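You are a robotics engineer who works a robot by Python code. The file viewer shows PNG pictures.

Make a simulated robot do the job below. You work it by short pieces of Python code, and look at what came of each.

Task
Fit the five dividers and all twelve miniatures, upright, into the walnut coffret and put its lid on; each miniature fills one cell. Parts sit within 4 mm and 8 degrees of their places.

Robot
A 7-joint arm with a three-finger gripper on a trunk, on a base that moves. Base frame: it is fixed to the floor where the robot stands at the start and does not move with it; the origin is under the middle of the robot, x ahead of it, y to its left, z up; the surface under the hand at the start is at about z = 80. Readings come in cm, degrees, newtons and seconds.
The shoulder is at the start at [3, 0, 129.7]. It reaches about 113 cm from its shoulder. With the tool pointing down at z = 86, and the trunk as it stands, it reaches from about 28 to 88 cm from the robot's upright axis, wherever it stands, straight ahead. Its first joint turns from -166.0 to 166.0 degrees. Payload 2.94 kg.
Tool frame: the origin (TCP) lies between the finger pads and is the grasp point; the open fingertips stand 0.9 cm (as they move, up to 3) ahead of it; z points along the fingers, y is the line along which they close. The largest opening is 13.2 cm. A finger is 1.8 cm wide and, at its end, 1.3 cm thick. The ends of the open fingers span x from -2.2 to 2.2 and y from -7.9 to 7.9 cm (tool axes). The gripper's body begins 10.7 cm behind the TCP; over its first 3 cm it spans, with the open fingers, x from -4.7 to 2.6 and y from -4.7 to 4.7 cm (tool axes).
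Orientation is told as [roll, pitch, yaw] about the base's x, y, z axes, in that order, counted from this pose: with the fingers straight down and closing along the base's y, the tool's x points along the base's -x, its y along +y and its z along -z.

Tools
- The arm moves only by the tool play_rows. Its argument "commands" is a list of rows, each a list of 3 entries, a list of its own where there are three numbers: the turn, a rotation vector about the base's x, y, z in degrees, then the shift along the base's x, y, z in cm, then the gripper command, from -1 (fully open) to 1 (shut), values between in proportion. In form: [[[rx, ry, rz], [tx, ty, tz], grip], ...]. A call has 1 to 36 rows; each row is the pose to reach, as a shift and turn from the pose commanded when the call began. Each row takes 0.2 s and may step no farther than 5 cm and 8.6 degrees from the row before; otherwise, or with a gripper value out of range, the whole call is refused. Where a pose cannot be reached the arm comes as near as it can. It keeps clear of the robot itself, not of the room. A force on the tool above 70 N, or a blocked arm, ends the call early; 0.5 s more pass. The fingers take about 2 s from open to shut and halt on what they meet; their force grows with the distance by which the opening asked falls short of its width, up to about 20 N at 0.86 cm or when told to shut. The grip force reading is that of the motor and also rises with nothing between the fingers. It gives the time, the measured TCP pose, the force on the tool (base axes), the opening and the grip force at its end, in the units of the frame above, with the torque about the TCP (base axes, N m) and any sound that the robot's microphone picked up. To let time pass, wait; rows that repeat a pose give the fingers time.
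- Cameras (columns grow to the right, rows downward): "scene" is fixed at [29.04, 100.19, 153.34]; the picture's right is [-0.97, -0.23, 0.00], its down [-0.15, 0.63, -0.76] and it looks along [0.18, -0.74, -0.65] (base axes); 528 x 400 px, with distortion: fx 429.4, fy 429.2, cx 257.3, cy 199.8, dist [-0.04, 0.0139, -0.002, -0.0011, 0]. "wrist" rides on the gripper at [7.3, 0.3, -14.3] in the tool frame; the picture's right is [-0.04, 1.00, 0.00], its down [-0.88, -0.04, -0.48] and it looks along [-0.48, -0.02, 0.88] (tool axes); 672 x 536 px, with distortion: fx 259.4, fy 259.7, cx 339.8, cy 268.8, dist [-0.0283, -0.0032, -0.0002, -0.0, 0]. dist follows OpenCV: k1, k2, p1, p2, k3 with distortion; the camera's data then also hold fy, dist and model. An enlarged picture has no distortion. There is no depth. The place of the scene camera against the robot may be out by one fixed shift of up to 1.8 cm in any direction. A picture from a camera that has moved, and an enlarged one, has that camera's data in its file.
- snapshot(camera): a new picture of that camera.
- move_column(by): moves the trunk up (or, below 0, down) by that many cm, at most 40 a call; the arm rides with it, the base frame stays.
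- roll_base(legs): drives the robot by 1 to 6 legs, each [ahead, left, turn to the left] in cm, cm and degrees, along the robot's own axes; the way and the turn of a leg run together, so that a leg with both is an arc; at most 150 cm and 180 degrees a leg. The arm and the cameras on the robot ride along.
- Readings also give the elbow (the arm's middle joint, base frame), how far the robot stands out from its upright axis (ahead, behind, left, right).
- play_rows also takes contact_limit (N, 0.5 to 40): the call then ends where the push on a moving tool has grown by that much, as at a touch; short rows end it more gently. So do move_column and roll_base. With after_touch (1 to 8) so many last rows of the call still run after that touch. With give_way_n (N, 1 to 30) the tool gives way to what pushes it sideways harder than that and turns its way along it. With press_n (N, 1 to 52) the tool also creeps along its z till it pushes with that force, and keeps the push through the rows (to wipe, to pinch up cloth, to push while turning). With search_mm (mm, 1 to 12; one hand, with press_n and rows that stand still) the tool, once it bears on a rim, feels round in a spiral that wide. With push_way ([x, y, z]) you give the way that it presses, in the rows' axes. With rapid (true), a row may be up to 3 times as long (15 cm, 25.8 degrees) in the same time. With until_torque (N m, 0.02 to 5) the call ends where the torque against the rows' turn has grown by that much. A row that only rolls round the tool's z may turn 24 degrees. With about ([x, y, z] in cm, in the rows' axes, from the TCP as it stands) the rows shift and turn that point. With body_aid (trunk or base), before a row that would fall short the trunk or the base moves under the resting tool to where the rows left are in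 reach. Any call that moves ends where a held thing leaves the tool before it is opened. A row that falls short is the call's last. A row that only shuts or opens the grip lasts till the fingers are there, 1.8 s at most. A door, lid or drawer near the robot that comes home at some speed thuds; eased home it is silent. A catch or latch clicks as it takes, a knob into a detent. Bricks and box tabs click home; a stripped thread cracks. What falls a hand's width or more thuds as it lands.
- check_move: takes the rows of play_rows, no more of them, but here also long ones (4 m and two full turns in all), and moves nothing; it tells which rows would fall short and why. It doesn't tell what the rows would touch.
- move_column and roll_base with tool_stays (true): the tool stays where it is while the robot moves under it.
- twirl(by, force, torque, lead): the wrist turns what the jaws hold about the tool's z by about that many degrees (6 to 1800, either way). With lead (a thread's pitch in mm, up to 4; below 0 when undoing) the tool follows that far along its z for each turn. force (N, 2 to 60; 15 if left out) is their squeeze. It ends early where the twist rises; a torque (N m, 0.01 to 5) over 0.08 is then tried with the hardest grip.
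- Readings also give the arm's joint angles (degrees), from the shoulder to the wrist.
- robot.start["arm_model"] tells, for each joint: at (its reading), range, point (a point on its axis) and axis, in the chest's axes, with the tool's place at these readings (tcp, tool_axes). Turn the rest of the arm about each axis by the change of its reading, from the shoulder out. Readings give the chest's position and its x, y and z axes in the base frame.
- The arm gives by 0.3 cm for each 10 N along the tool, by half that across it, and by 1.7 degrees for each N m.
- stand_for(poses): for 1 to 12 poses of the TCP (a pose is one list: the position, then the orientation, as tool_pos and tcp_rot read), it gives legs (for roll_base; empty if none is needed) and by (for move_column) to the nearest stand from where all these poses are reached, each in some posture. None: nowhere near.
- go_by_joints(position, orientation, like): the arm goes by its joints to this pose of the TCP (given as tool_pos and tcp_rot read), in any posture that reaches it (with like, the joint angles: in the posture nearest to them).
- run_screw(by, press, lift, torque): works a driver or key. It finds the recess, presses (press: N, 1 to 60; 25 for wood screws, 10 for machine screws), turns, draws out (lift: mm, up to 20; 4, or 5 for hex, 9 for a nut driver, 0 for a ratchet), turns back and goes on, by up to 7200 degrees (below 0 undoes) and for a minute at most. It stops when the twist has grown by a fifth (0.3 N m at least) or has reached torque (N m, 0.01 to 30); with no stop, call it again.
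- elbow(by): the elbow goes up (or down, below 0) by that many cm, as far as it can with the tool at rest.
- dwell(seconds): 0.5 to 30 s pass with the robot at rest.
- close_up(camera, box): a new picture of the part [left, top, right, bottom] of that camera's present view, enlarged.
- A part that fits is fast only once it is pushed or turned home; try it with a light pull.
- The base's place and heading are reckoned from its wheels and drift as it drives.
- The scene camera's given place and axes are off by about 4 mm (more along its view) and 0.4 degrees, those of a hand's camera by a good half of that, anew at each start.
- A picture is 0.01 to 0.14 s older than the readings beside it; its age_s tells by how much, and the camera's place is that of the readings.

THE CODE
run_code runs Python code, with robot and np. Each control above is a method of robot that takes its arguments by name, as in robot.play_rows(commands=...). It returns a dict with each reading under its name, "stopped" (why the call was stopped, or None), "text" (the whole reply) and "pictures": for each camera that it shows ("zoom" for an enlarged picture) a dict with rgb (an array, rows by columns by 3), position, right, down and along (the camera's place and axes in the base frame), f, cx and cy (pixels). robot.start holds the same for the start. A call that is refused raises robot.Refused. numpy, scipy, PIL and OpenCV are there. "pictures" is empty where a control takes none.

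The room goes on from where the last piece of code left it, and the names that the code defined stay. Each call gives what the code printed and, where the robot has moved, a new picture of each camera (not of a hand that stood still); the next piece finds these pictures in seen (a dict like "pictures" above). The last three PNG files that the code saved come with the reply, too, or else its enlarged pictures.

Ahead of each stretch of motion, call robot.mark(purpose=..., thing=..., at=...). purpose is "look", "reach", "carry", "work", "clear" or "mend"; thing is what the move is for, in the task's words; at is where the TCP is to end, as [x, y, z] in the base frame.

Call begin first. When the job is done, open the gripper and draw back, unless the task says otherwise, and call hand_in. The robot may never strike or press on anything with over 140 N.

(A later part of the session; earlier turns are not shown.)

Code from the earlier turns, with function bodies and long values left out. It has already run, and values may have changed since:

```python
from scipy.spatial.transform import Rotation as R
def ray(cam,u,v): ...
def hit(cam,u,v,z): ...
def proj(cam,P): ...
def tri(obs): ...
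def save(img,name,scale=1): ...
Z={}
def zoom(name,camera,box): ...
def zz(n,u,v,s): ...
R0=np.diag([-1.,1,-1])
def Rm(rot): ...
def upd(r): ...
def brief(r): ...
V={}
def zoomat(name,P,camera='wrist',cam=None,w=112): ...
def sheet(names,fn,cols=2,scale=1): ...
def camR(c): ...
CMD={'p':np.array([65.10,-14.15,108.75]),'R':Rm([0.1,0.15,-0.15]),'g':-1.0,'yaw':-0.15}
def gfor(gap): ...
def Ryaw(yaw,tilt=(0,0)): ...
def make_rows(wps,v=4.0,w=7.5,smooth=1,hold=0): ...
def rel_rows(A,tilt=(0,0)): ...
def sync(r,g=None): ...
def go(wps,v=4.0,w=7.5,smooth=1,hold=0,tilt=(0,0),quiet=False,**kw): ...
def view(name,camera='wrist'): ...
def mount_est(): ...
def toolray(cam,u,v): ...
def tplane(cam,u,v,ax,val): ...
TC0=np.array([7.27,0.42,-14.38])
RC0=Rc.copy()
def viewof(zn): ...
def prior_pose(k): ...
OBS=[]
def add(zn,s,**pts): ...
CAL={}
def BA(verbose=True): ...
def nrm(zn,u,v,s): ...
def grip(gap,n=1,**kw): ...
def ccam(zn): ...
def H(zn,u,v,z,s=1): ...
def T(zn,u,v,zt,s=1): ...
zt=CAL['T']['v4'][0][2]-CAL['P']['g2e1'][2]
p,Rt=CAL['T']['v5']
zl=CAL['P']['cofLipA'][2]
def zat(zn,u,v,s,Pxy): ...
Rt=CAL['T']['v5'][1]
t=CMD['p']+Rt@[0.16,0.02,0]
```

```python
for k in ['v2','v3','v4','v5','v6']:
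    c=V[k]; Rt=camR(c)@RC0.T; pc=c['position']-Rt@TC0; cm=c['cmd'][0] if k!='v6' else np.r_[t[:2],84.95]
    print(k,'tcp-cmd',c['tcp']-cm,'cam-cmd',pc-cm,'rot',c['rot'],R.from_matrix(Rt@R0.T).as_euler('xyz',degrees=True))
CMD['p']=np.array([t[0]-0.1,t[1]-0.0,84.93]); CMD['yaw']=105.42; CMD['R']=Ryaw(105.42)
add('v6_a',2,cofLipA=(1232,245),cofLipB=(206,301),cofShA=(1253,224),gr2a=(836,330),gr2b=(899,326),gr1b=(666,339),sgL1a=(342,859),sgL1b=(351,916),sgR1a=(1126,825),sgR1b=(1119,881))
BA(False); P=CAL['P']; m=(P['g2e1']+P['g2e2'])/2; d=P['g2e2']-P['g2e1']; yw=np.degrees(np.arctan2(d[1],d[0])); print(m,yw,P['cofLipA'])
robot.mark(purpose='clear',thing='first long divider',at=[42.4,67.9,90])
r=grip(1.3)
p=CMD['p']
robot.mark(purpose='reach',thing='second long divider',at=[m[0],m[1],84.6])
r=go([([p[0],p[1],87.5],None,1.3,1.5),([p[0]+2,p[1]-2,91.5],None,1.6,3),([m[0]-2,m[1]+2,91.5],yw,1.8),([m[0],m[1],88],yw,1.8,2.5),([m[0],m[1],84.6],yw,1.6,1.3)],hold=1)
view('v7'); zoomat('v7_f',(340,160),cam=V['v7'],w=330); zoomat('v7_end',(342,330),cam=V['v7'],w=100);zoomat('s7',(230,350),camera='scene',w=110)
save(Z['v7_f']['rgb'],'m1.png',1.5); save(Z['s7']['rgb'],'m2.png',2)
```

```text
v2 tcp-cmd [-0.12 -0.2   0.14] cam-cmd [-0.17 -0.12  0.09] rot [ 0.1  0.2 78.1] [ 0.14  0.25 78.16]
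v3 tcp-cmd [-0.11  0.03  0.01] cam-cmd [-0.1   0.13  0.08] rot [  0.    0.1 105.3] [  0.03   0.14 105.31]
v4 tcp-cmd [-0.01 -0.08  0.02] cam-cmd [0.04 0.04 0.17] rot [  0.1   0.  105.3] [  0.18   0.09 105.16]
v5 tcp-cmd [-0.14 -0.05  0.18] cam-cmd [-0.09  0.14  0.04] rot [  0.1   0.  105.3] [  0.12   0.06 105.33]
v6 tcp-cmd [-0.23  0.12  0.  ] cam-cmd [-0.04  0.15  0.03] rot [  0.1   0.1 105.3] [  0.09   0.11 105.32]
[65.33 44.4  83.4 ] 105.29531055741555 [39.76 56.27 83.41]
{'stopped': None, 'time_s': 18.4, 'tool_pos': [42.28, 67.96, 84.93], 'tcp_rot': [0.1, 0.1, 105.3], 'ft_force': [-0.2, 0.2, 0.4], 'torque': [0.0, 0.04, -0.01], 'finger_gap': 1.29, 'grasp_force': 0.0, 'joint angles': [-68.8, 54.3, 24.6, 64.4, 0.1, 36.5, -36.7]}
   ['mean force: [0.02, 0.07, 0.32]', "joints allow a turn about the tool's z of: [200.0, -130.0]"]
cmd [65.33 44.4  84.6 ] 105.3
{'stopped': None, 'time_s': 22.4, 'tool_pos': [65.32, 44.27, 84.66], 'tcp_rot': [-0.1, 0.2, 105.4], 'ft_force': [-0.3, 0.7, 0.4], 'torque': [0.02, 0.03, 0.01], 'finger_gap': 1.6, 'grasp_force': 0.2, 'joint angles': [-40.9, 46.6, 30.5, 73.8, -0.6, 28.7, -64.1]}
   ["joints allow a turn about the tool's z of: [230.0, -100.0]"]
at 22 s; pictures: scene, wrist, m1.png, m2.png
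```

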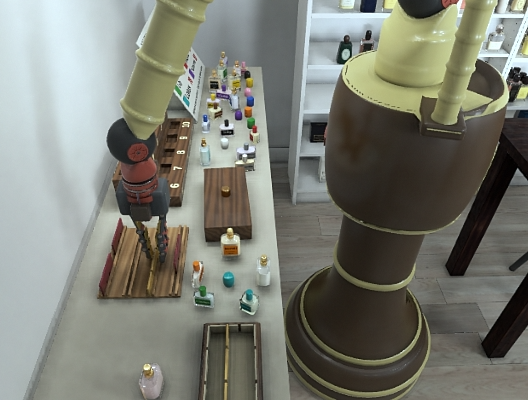

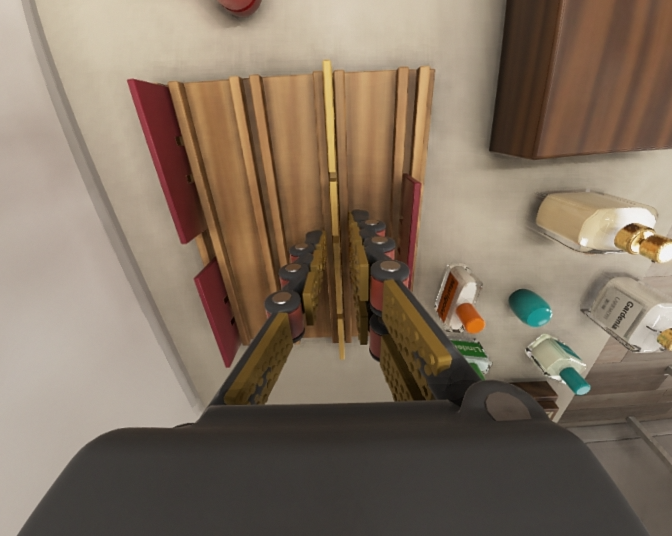

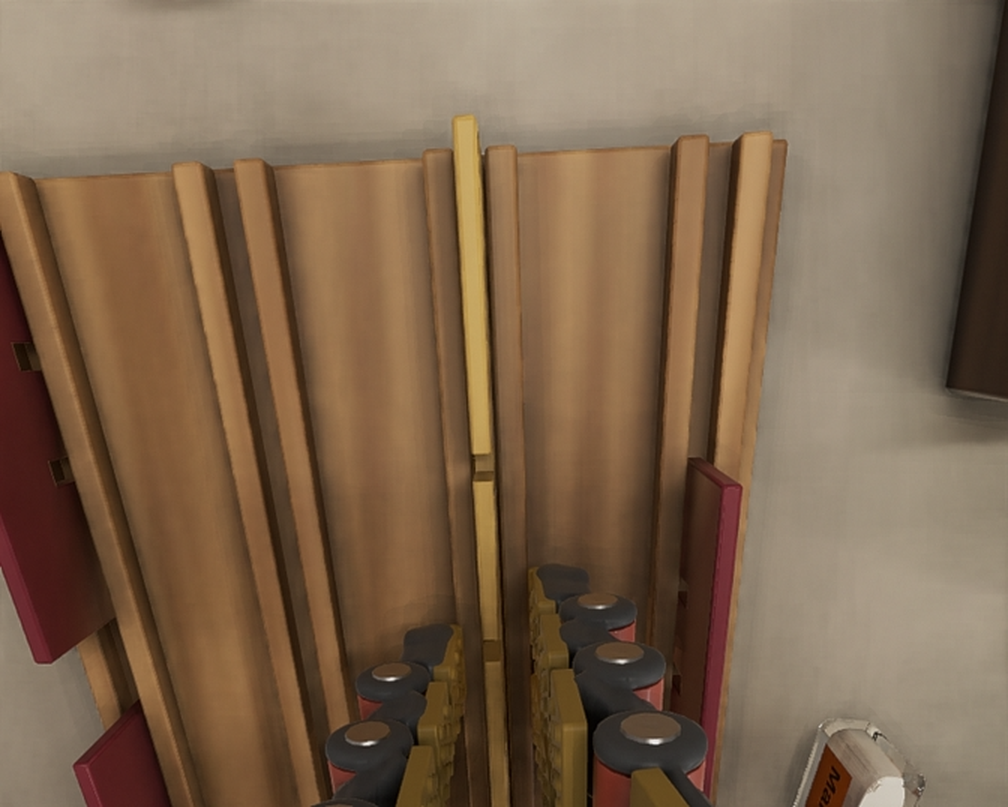

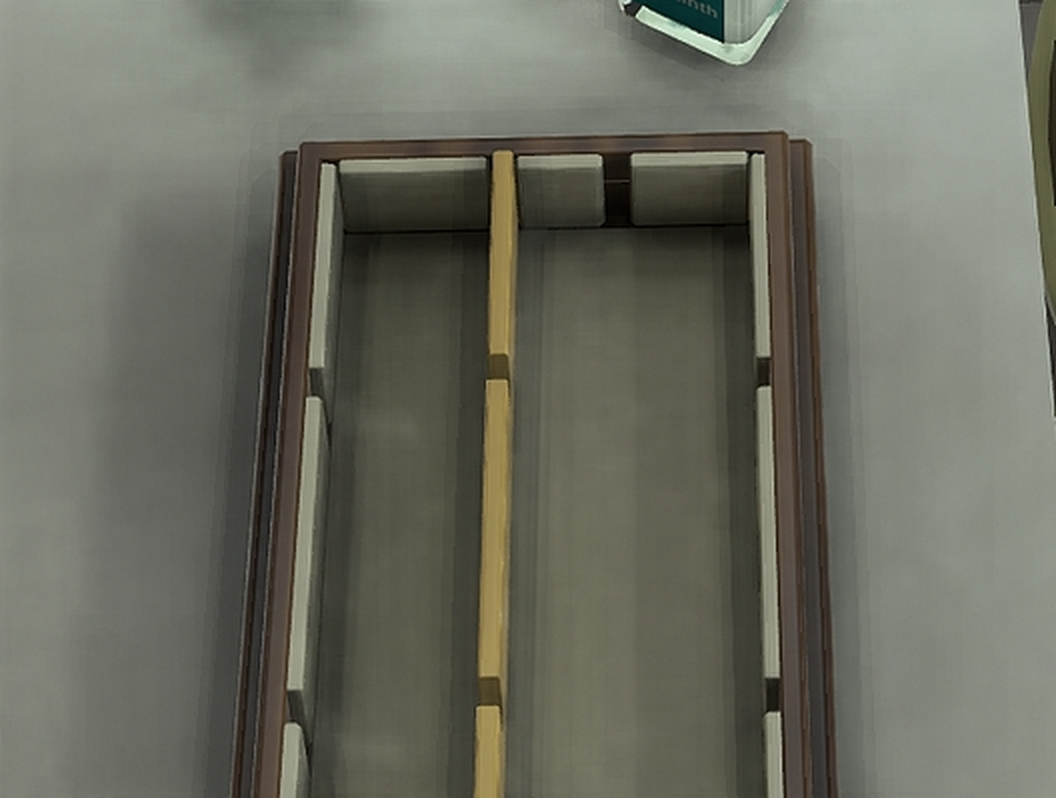

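```python
r=grip(0,2)
view('v8'); zoomat('v8_f',(340,160),cam=V['v8'],w=330); zoomat('v8_end',(342,330),cam=V['v8'],w=100); zoomat('v8_red',(200,220),cam=V['v8'],w=330); zoomat('v8_min',(510,330),cam=V['v8'],w=180)
COF={'c':np.array([41.594,67.860]),'yaw':105.45}
def cof(u,w,z):
    a=np.radians(COF['yaw']); return np.r_[COF['c']+u*np.array([np.cos(a),np.sin(a)])+w*np.array([np.sin(a),-np.cos(a)]),z]
def incof(P):
    a=np.radians(COF['yaw']); d=np.array(P[:2])-COF['c']; return np.array([d@[np.cos(a),np.sin(a)],d@[np.sin(a),-np.cos(a)],P[2]])
t=cof(0,-1.45,88.7); print(t)
robot.mark(purpose='carry',thing='second long divider',at=[t[0],t[1],85])
p=CMD['p']
r=go([([p[0],p[1],87],None,None,1.5),([p[0]-0.5,p[1]+0.5,93.5],100,None,3),([t[0]+1,t[1]-1,93.5],-70,None),(t,-74.55,None,2)],w=8.3,hold=1)
view('v9'); zoomat('v9_a',(335,120),cam=V['v9'],w=200); zoomat('v9_b',(342,320),cam=V['v9'],w=130); zoomat('v9_c',(335,220),cam=V['v9'],w=200)
save(Z['v9_a']['rgb'],'m1.png',2); save(Z['v9_b']['rgb'],'m2.png',1.5); save(Z['v8_red']['rgb'],'m3.png',2)
```

```text
{'stopped': None, 'time_s': 23.6, 'tool_pos': [65.36, 44.3, 84.63], 'tcp_rot': [-0.3, -0.2, 105.4], 'ft_force': [-0.8, 0.0, 0.7], 'torque': [0.01, 0.01, 0.01], 'finger_gap': 0.4, 'grasp_force': 18.0, 'joint angles': [-40.7, 46.6, 30.5, 73.8, 0.3, 28.5, -65.1]}
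   ['mean force: [-0.03, 0.25, -0.07]', "joints allow a turn about the tool's z of: [230.0, -100.0]"]
[40.2  67.47 88.7 ]
cmd [40.2  67.47 88.7 ] -74.55
{'stopped': None, 'time_s': 29.9, 'tool_pos': [40.19, 67.4, 88.69], 'tcp_rot': [0.0, 0.1, -74.5], 'ft_force': [0.3, -0.8, -0.1], 'torque': [0.0, -0.04, 0.0], 'finger_gap': 0.4, 'grasp_force': 18.1, 'joint angles': [-70.4, 48.2, 26.7, 67.7, 0.1, 36.9, 144.6]}
   ["joints allow a turn about the tool's z of: [20.0, -310.0]"]
at 30 s; pictures: scene, wrist, m1.png, m2.png, m3.png
```

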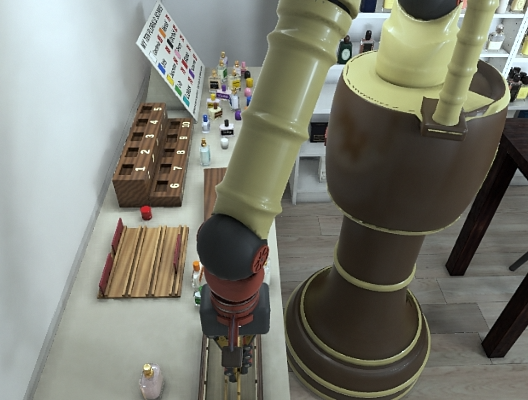

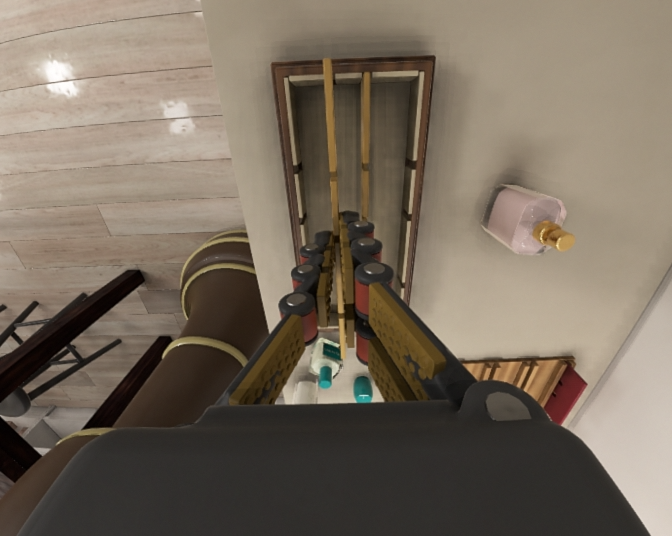

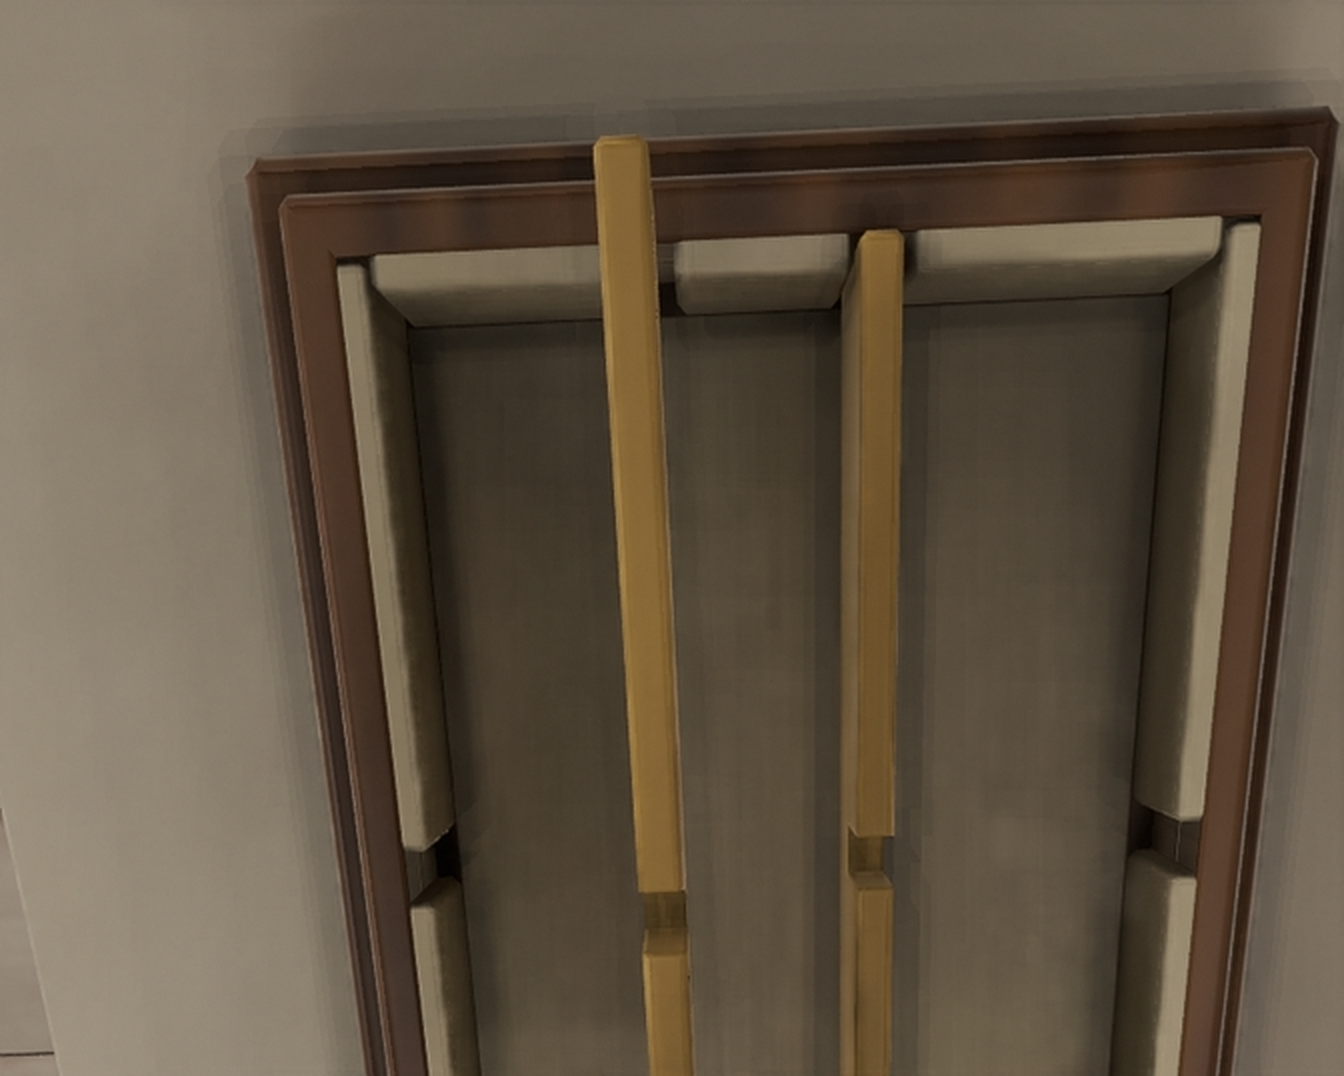

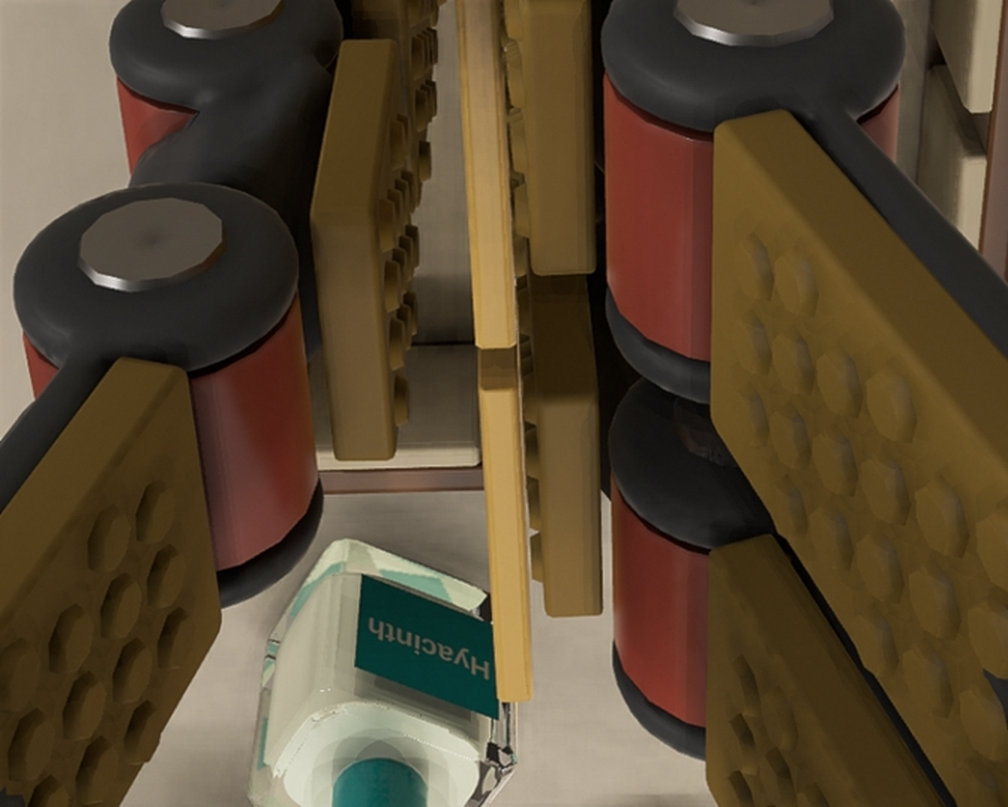

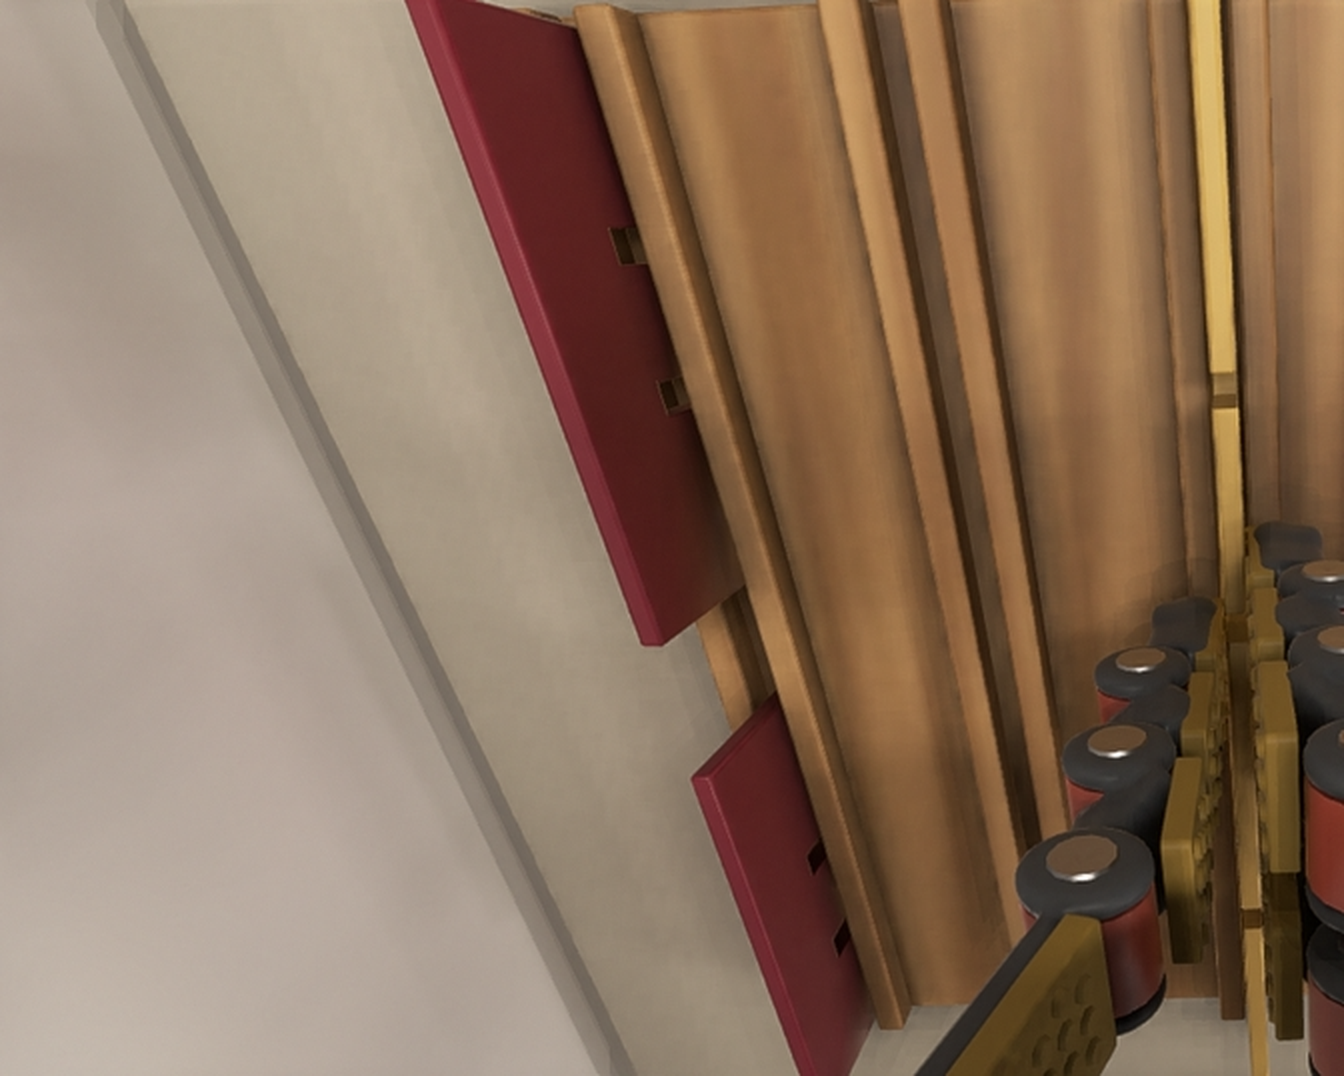

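```python
def prior_pose(k):
    c=V[k]; Rs=[Rm(c['rot']),camR(c)@RC0.T]
    Rt=R.from_matrix(np.array(Rs)).mean(weights=[1,2]).as_matrix()
    return np.mean([c['tcp'],c['position']-Rt@TC0],0),Rt
save(Z['v9_c']['rgb'],'m1.png',2)
p,Rt=prior_pose('v9'); print(p,R.from_matrix(Rt@R0.T).as_euler('xyz',degrees=True))
for zt in (5.2,5.3):
  print(zt)
  for k,(zn,u,v,s) in dict(inL=('v9_a',331,254,2),inR=('v9_a',1263,214,2),g2b=('v9_a',678,243,2),g1a=('v9_a',849,234,2),g1b=('v9_a',917,231,2),Lb=('v9_a',431,1075,2),Rb=('v9_a',1179,1075,2),farIn=('v9_b',430,468,1.5),farg=('v9_b',478,467,1.5),Rfar=('v9_b',979,250,1.5),sL1=('v9_a',405,850,2),sL2=('v9_a',412,908,2),sR1=('v9_a',1204,819,2),sR2=('v9_a',1197,878,2)).items():
    w=T(zn,u,v,zt,s); print(' ',k,w,incof(p+Rt@w))
print('g1',T('v9_a',881,232,4.95,2),T('v9_a',875,836,4.95,2),T('v9_a',875,887,4.95,2))
print('held',T('v9_a',621,139,1.23,2),T('v9_b',516,701,1.23,1.5),'slot',T('v9_a',662,891,1.23,2),T('v9_a',666,954,1.23,2))
```

```text
[40.17 67.51 88.64] [  0.04   0.12 -74.46]
5.2
  inL [10.14 -2.96  5.2 ] [10.2  -4.44 83.46]
  inR [10.08  5.8   5.2 ] [10.14  4.32 83.46]
  g2b [10.09  0.32  5.2 ] [10.15 -1.16 83.46]
  g1a [10.09  1.93  5.2 ] [10.15  0.45 83.46]
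  g1b [10.09  2.57  5.2 ] [10.15  1.09 83.46]
  Lb [ 2.41 -2.95  5.2 ] [ 2.47 -4.42 83.44]
  Rb [2.05 5.77 5.2 ] [ 2.12  4.3  83.45]
  farIn [-10.3   -1.02   5.2 ] [-10.25  -2.47  83.41]
  farg [-10.31  -0.4    5.2 ] [-10.25  -1.85  83.42]
  Rfar [-7.17  5.74  5.2 ] [-7.11  4.28 83.43]
  sL1 [ 4.87 -2.94  5.2 ] [ 4.92 -4.41 83.45]
  sL2 [ 4.27 -2.94  5.2 ] [ 4.32 -4.41 83.44]
  sR1 [4.82 5.78 5.2 ] [ 4.89  4.31 83.45]
  sR2 [4.22 5.77 5.2 ] [ 4.28  4.29 83.45]
5.3
  inL [10.16 -2.98  5.3 ] [10.21 -4.46 83.36]
  inR [10.09  5.83  5.3 ] [10.16  4.35 83.36]
  g2b [10.11  0.32  5.3 ] [10.16 -1.16 83.36]
  g1a [10.11  1.94  5.3 ] [10.17  0.46 83.36]
  g1b [10.1   2.58  5.3 ] [10.16  1.1  83.36]
  Lb [ 2.39 -2.97  5.3 ] [ 2.44 -4.43 83.34]
  Rb [2.03 5.8  5.3 ] [ 2.09  4.33 83.35]
  farIn [-10.39  -1.03   5.3 ] [-10.33  -2.47  83.31]
  farg [-10.4   -0.41   5.3 ] [-10.34  -1.86  83.31]
  Rfar [-7.25  5.76  5.3 ] [-7.18  4.31 83.33]
  sL1 [ 4.86 -2.96  5.3 ] [ 4.91 -4.43 83.35]
  sL2 [ 4.25 -2.96  5.3 ] [ 4.3  -4.43 83.34]
  sR1 [4.81 5.81 5.3 ] [ 4.88  4.34 83.35]
  sR2 [4.2  5.79 5.3 ] [ 4.27  4.32 83.35]
g1 [10.05  2.21  4.95] [4.83 2.19 4.95] [4.31 2.19 4.95]
held [10.11 -0.04  1.23] [-10.15   0.04   1.23] slot [ 4.89 -0.02  1.23] [ 4.35 -0.02  1.23]
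at 30 s; pictures: m1.png
```

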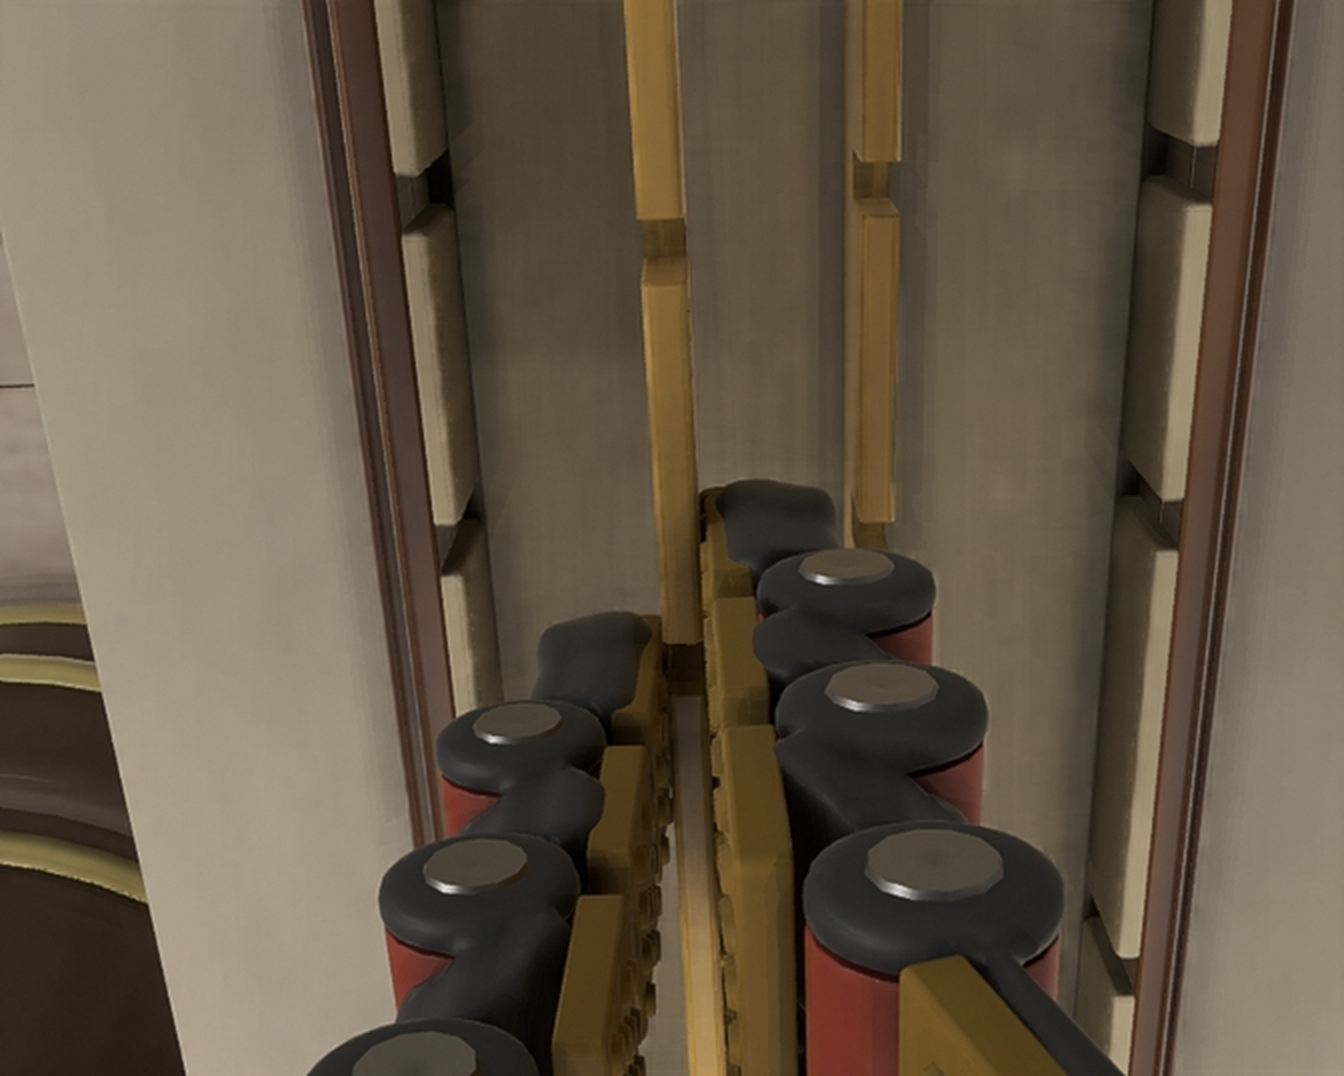

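```python
def lower(t,yaw,z1,z2,lim=4,v1=0.6,v2=0.5):
    r=go([([t[0],t[1],z1],yaw,None,v1),([t[0],t[1],z2],yaw,None,v2)],contact_limit=lim)
    if r['stopped']:
        CMD['p']=np.array([t[0],t[1],r['tool_pos'][2]]); CMD['yaw']=yaw; CMD['R']=Ryaw(yaw)
    return r
t=CMD['p']+Rt@[-0.09,-0.03,0]
r=lower(t,-74.93,87.8,84.6)
view('v10'); zoomat('v10_a',(335,100),cam=V['v10'],w=250); zoomat('v10_b',(342,330),cam=V['v10'],w=130)
save(Z['v10_a']['rgb'],'m1.png',1.5); save(Z['v10_b']['rgb'],'m2.png',1.5)
```

```text
cmd [40.18 67.44 85.05] -74.9
{'stopped': "stopped in row 9: the force on the tool changed by as much as was asked; the commanded pose now lies on the row's line, as far along as the tool got", 'time_s': 32.3, 'tool_pos': [40.18, 67.44, 85.05], 'tcp_rot': [-0.1, -0.1, -74.9], 'ft_force': [-1.2, 1.2, 1.0], 'torque': [-0.06, -0.02, 0.01], 'finger_gap': 0.4, 'grasp_force': 18.3, 'joint angles': [-70.4, 52.0, 27.1, 65.4, 0.1, 35.2, 145.0]}
   ["joints allow a turn about the tool's z of: [20.0, -310.0]", "stopped in row 9: the force on the tool changed by as much as was asked; the commanded pose now lies on the row's line, as far along as the tool got"]
at 32 s; pictures: scene, wrist, m1.png, m2.png
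```

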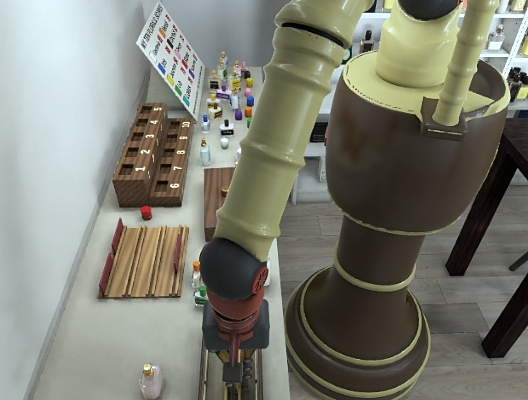

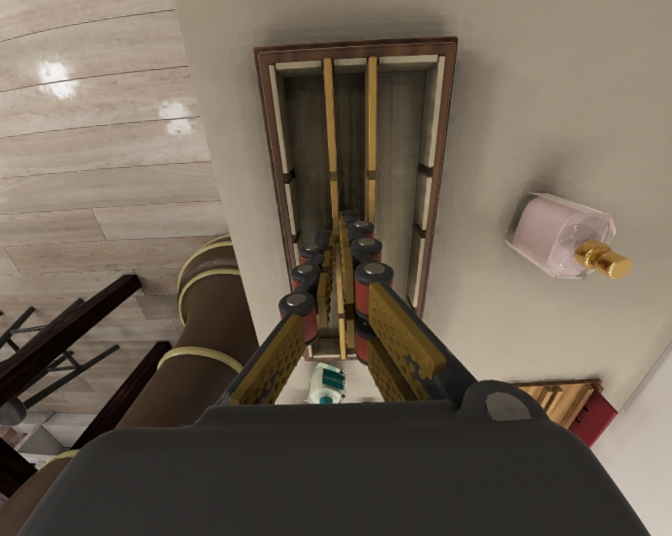

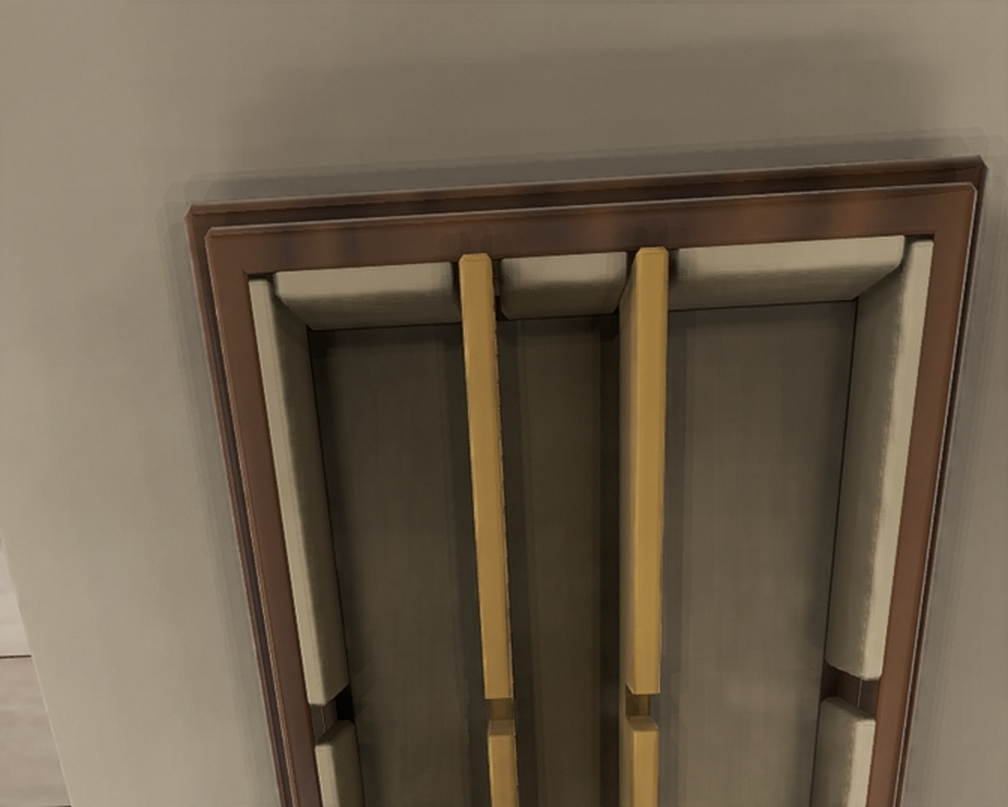

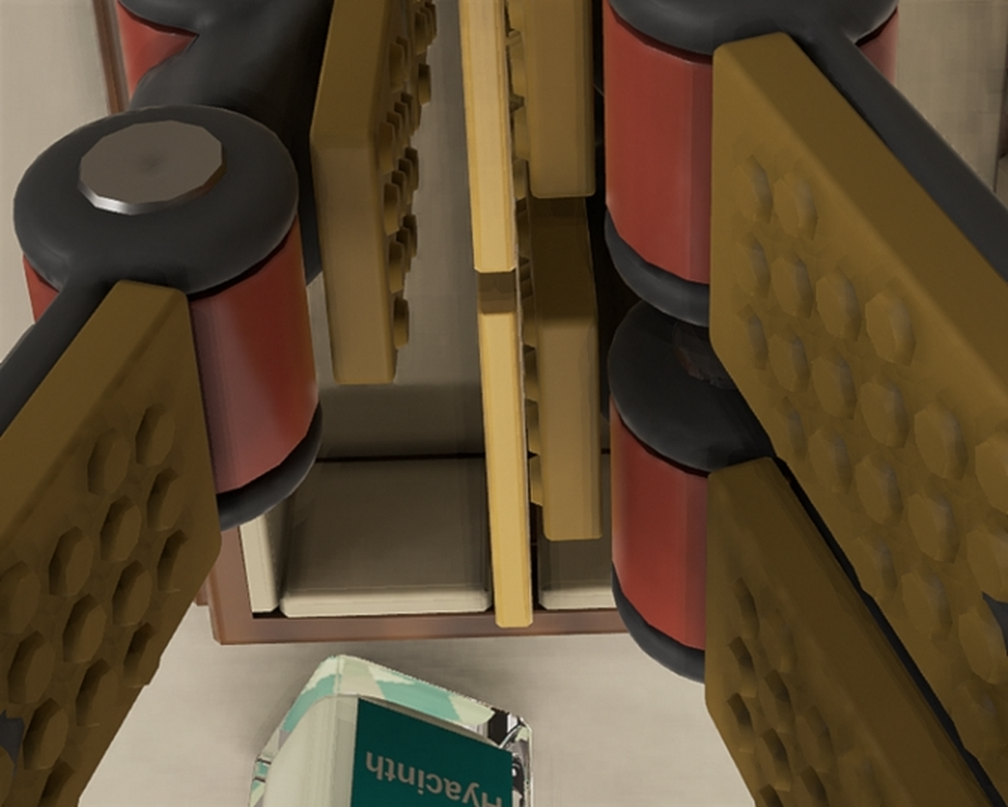

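```python
add('v8_red',2,r2e2=(652,645),r1e1=(705,778))
add('v7_f',1.5,g2e1=(465,117),rackA=(787,142),r3e1=(731,486),r2e2=(43,662),r1e1=(82,766))
add('v5_c',2,sgL2a=(274,421),sgL2b=(279,475),sgR2a=(1130,388),sgR2b=(1123,438),sgR3a=(1103,716),sgR3b=(1098,760))
add('s_cof',2,sgL2a=(258,625),sgL2b=(256,658),sgR2a=(719,614),sgR2b=(721,646))
add('v9_c',2,sgR3b=(396,175),sgR3a=(402,234),sgR2b=(436,524),sgR2a=(440,573),sgL3b=(1218,145),sgL3a=(1212,204),sgL2b=(1184,501),sgL2a=(1179,550),sgL1b=(1139,957),sgL1a=(1135,996))
add('v9_a',2,cofLipC=(282,200),cofLipD=(1316,152),inC=(331,254),inD=(1263,214)); add('v2_cof',1,cofLipC=(480,493))
add('v10_a',1.5,cofLipC=(206,231),cofLipD=(976,186),inC=(243,274),inD=(936,235),sgR3b=(309,704),sgR3a=(315,745),sgL3b=(881,678),sgL3a=(874,720))
add('v10_b',1.5,cofLipA=(219,643),inA=(253,619)); add('v5_a',2,inA=(1197,189),inB=(262,232)); add('v6_a',2,inA=(1180,311),inB=(256,351))
BA(); P=CAL['P']
for k in P:
    if k[:2] in('sg','in','gr') and k!='greencap' or k.startswith('cof'): print(k,incof(P[k]))
def onface(zn,u,v,s,e1,e2,side):
    d=(e2-e1); d[2]=0; L=np.linalg.norm(d); d/=L; n=np.array([d[1],-d[0],0]); q=e1+side*0.15*n
    o,r_=ray(ccam(zn),(u+0.5)/s-0.5,(v+0.5)/s-0.5); x=o+r_*((q-o)@n)/(r_@n); return round((x-e1)@d,2),round(x[2],2),round(L,2)
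print('r2',[onface('v8_red',u,v,2,P['r2e1'],P['r2e2'],-1) for u,v in [(611,229),(620,265),(657,381),(667,414)]])
print('r1',[onface('v8_red',u,v,2,P['r1e1'],P['r1e2'],-1) for u,v in [(808,860),(813,875),(834,941),(838,955)]])
print('r3',[onface('v4_f',u,v,1.5,P['r3e1'],P['r3e2'],1) for u,v in [(897,577),(892,603),(879,668),(874,690)]])
print('r3 scene',[onface('s4',u,v,2,P['r3e1'],P['r3e2'],-1) for u,v in [(1009,297),(1006,320),(997,366),(994,392)]])
print('r1 scene',[onface('s4',u,v,2,P['r1e1'],P['r1e2'],-1) for u,v in [(269,523),(263,545),(241,612),(234,633)]])
for k in ['r1e1','r1e2','r2e1','r2e2','r3e1','r3e2']: print(k,P[k])
```

```text
rms 0.36 mount [  7.08   0.48 -14.39] [-0.2   0.   -0.09] sd [0.05 0.04 0.13 0.09 0.1  0.08] scene [ 0.22 -0.07 -0.72  0.56  0.22  0.05]
v0 [ 0.08 -0.02 -0.06 -0.02 -0.   -0.04]
v1 [ 0.02 -0.    0.03  0.01 -0.01 -0.03]
v10 [ 0.02  0.04 -0.03  0.01 -0.    0.01]
v2 [ 0.07  0.02  0.05  0.02 -0.02 -0.  ]
v3 [-0.03 -0.03  0.01 -0.01  0.05  0.01]
v4 [-0.04 -0.04 -0.07 -0.01 -0.05  0.04]
v5 [ 0.02  0.04 -0.02  0.01 -0.01 -0.04]
v6 [-0.01 -0.01  0.   -0.01  0.   -0.  ]
v7 [-0.02 -0.06  0.01 -0.01  0.   -0.01]
v8 [-0.05  0.06  0.    0.   -0.    0.01]
v9 [ 0.03 -0.02  0.05 -0.   -0.    0.02]
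worst [('v2', 'rackB', [-1.4, 0.3]), ('v0', 'Heather', [-0.3, 1.4]), ('scene', 'g2s2b', [-1.1, -0.1]), ('scene', 'lidA', [1.1, -0.3]), ('v2', 'Hyacinth', [0.5, 1.1])]
cofLipA [-10.69  -4.87  83.4 ]
cofLipB [-10.71   4.77  83.41]
cofLipC [10.62 -4.83 83.39]
cofLipD [10.58  4.81 83.42]
cofShA [-11.08  -5.37  82.37]
gr1b [-10.23   0.46  83.47]
gr2a [-10.22  -1.16  83.5 ]
gr2b [-10.23  -1.77  83.46]
inA [-10.22  -4.41  83.5 ]
inB [-10.26   4.3   83.73]
inC [10.21 -4.47 83.23]
inD [10.13  4.38 83.44]
sgL1a [-5.82  4.32 83.47]
sgL1b [-5.22  4.33 83.43]
sgL2a [ 0.42  4.33 83.46]
sgL2b [ 1.02  4.35 83.44]
sgL3a [ 4.23  4.4  83.2 ]
sgL3b [ 4.87  4.34 83.45]
sgR1a [-5.79 -4.4  83.43]
sgR1b [-5.19 -4.4  83.41]
sgR2a [ 0.47 -4.42 83.42]
sgR2b [ 1.05 -4.41 83.33]
sgR3a [ 4.3  -4.4  83.42]
sgR3b [ 4.9  -4.4  83.37]
r2 [(np.float64(2.53), np.float64(82.16), np.float64(8.49)), (np.float64(3.02), np.float64(82.22), np.float64(8.49)), (np.float64(4.73), np.float64(82.2), np.float64(8.49)), (np.float64(5.25), np.float64(82.21), np.float64(8.49))]
r1 [(np.float64(3.27), np.float64(82.23), np.float64(8.41)), (np.float64(3.67), np.float64(82.22), np.float64(8.41)), (np.float64(5.48), np.float64(82.21), np.float64(8.41)), (np.float64(5.87), np.float64(82.22), np.float64(8.41))]
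r3 [(np.float64(2.56), np.float64(82.08), np.float64(8.46)), (np.float64(3.17), np.float64(82.1), np.float64(8.46)), (np.float64(4.79), np.float64(82.13), np.float64(8.46)), (np.float64(5.38), np.float64(82.11), np.float64(8.46))]
r3 scene [(np.float64(2.45), np.float64(81.74), np.float64(8.46)), (np.float64(3.09), np.float64(81.71), np.float64(8.46)), (np.float64(4.6), np.float64(81.97), np.float64(8.46)), (np.float64(5.26), np.float64(81.9), np.float64(8.46))]
r1 scene [(np.float64(3.13), np.float64(82.3), np.float64(8.41)), (np.float64(3.67), np.float64(82.27), np.float64(8.41)), (np.float64(5.42), np.float64(82.37), np.float64(8.41)), (np.float64(5.97), np.float64(82.41), np.float64(8.41))]
r1e1 [74.01 48.12 84.33]
r1e2 [71.8  56.23 84.35]
r2e1 [76.94 37.52 84.37]
r2e2 [74.72 45.7  84.34]
r3e1 [61.92 39.08 84.29]
r3e2 [59.66 47.23 84.31]
at 32 s; pictures: none, as the robot has not moved
```

```python
def Tx(zn,u,v,s,x):
    a,b=nrm(zn,u,v,s); d=CAL['Rc']@[a,b,1]; o=CAL['tc']; return o+d*(x-o[0])/d[0]
print('tip',Tx('v3_f',412,497,2,0.89),Tx('v3_f',767,290,2,2.2),'closed',Tx('v5_c',578,393,2,0.89),Tx('v5_c',628,243,2,2.2))
COF['c']=cof(-0.03,-0.025,0)[:2]; COF['yaw']=105.38; print(COF)
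m=(P['r1e1']+P['r1e2'])/2; yw=-74.72
robot.mark(purpose='clear',thing='second long divider',at=[40.2,67.4,90])
r=grip(0.95)
p=CMD['p']
robot.mark(purpose='reach',thing='first short divider',at=[m[0],m[1],85.9])
r=go([([p[0],p[1],87.3],None,0.95,1.5),([p[0]+2,p[1]-1,91.5],None,1.4,3),([m[0]-2,m[1]+1,91.5],yw,1.8),([m[0],m[1],88.5],yw,1.8,2.5),([m[0],m[1],85.9],yw,1.6,1.3)],hold=1)
view('v11'); zoomat('v11_f',(340,240),cam=V['v11'],w=220); zoomat('s11',[m[0],m[1],84],camera='scene',w=70)
save(Z['v11_f']['rgb'],'m1.png',2); save(Z['s11']['rgb'],'m2.png',2)
```

```text
tip [ 0.89 -1.17  2.48] [2.2  1.21 2.46] closed [ 0.89 -0.26  2.28] [2.2  0.23 2.24]
{'c': array([41.58, 67.82]), 'yaw': 105.38}
{'stopped': None, 'time_s': 33.1, 'tool_pos': [40.14, 67.43, 84.88], 'tcp_rot': [-0.2, -0.2, -74.9], 'ft_force': [0.1, -0.3, 0.3], 'torque': [0.06, 0.01, -0.04], 'finger_gap': 0.99, 'grasp_force': 0.0, 'joint angles': [-70.3, 52.0, 27.1, 65.4, 0.1, 35.2, 145.0]}
   ['mean force: [0.16, 0.12, 0.41]', "joints allow a turn about the tool's z of: [20.0, -310.0]"]
cmd [72.9  52.18 85.9 ] -74.72
{'stopped': None, 'time_s': 36.7, 'tool_pos': [72.87, 51.97, 86.07], 'tcp_rot': [-0.3, -0.2, -74.9], 'ft_force': [0.2, 0.4, -0.4], 'torque': [0.0, 0.02, 0.0], 'finger_gap': 1.69, 'grasp_force': 0.1, 'joint angles': [-41.4, 59.9, 21.4, 54.7, 0.0, 44.0, 116.1]}
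   ["joints allow a turn about the tool's z of: [50.0, -280.0]"]
at 37 s; pictures: scene, wrist, m1.png, m2.png
```

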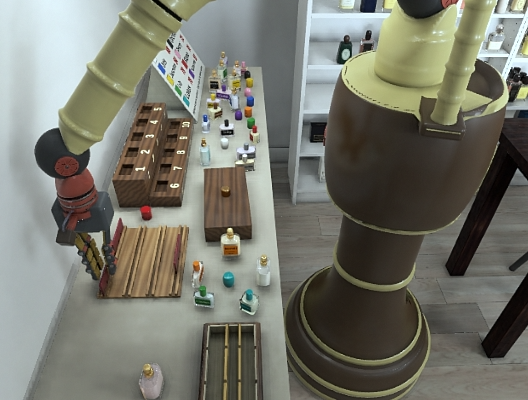

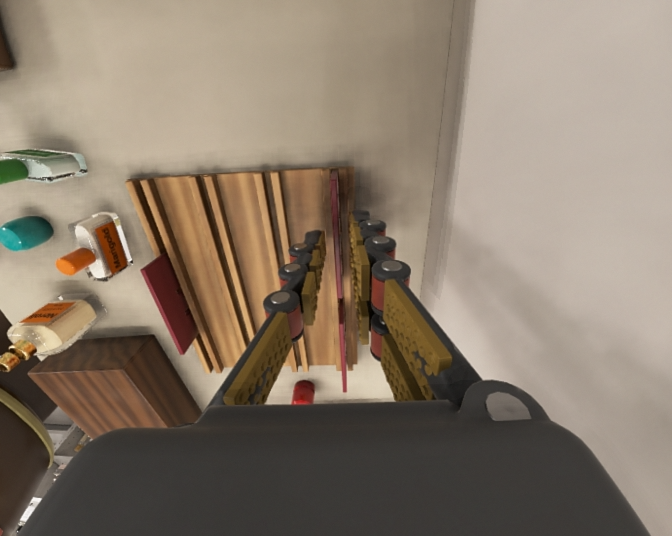

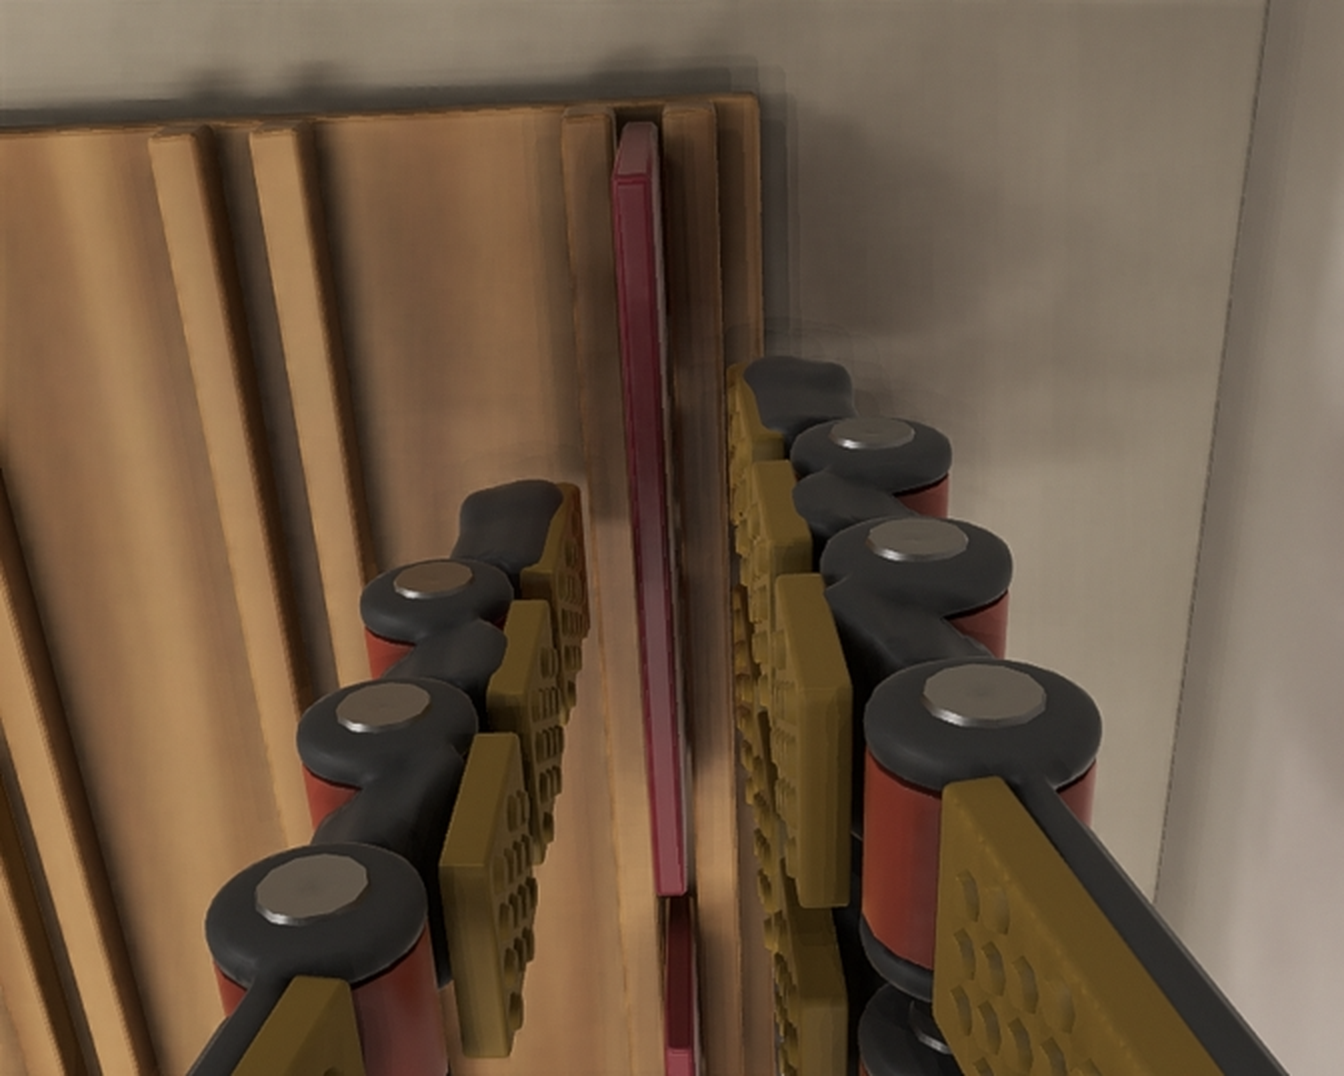

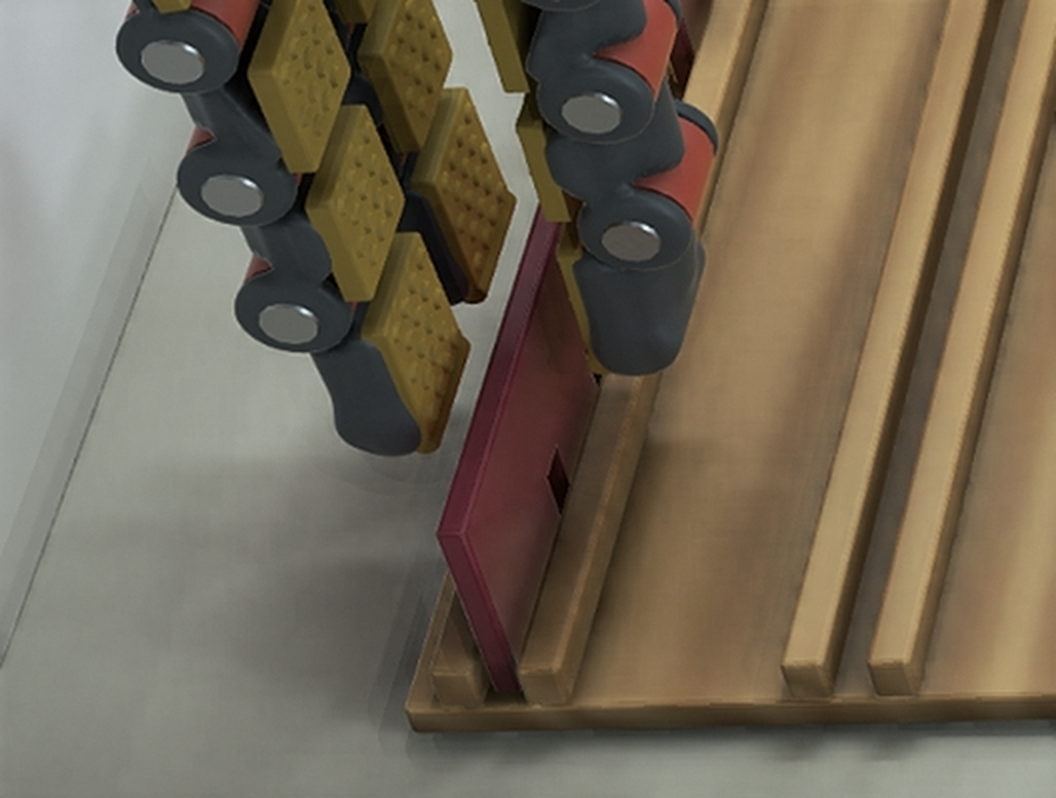

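```python
def heldplate(zn,a,b,s,L):
    zt=1.5
    for _ in range(5):
        A=T(zn,*a,zt,s);B=T(zn,*b,zt,s); zt=CAL['tc'][2]+(zt-CAL['tc'][2])*L/np.linalg.norm(A-B)
    return A,B
A,B=heldplate('v11_f',(633,177),(673,894),2,8.47); print(A,B)
add('v11_f',2,r1e2=(633,177),r1e1=(673,894),r2e2=(682,1050)); BA(False); print(CAL['T']['v11'][0],CAL['P']['r1e1'],CAL['P']['r1e2'])
p,Rt=CAL['T']['v11']; print(Rt.T@(CAL['P']['r1e1']-p),Rt.T@(CAL['P']['r1e2']-p))
```

```text
[ 4.38 -0.02  1.46] [-4.09  0.02  1.46]
[72.92 52.12 85.93] [74.   48.11 84.37] [71.76 56.3  84.33]
[-4.15  0.01  1.58] [ 4.34 -0.02  1.6 ]
at 37 s; pictures: none, as the robot has not moved
```

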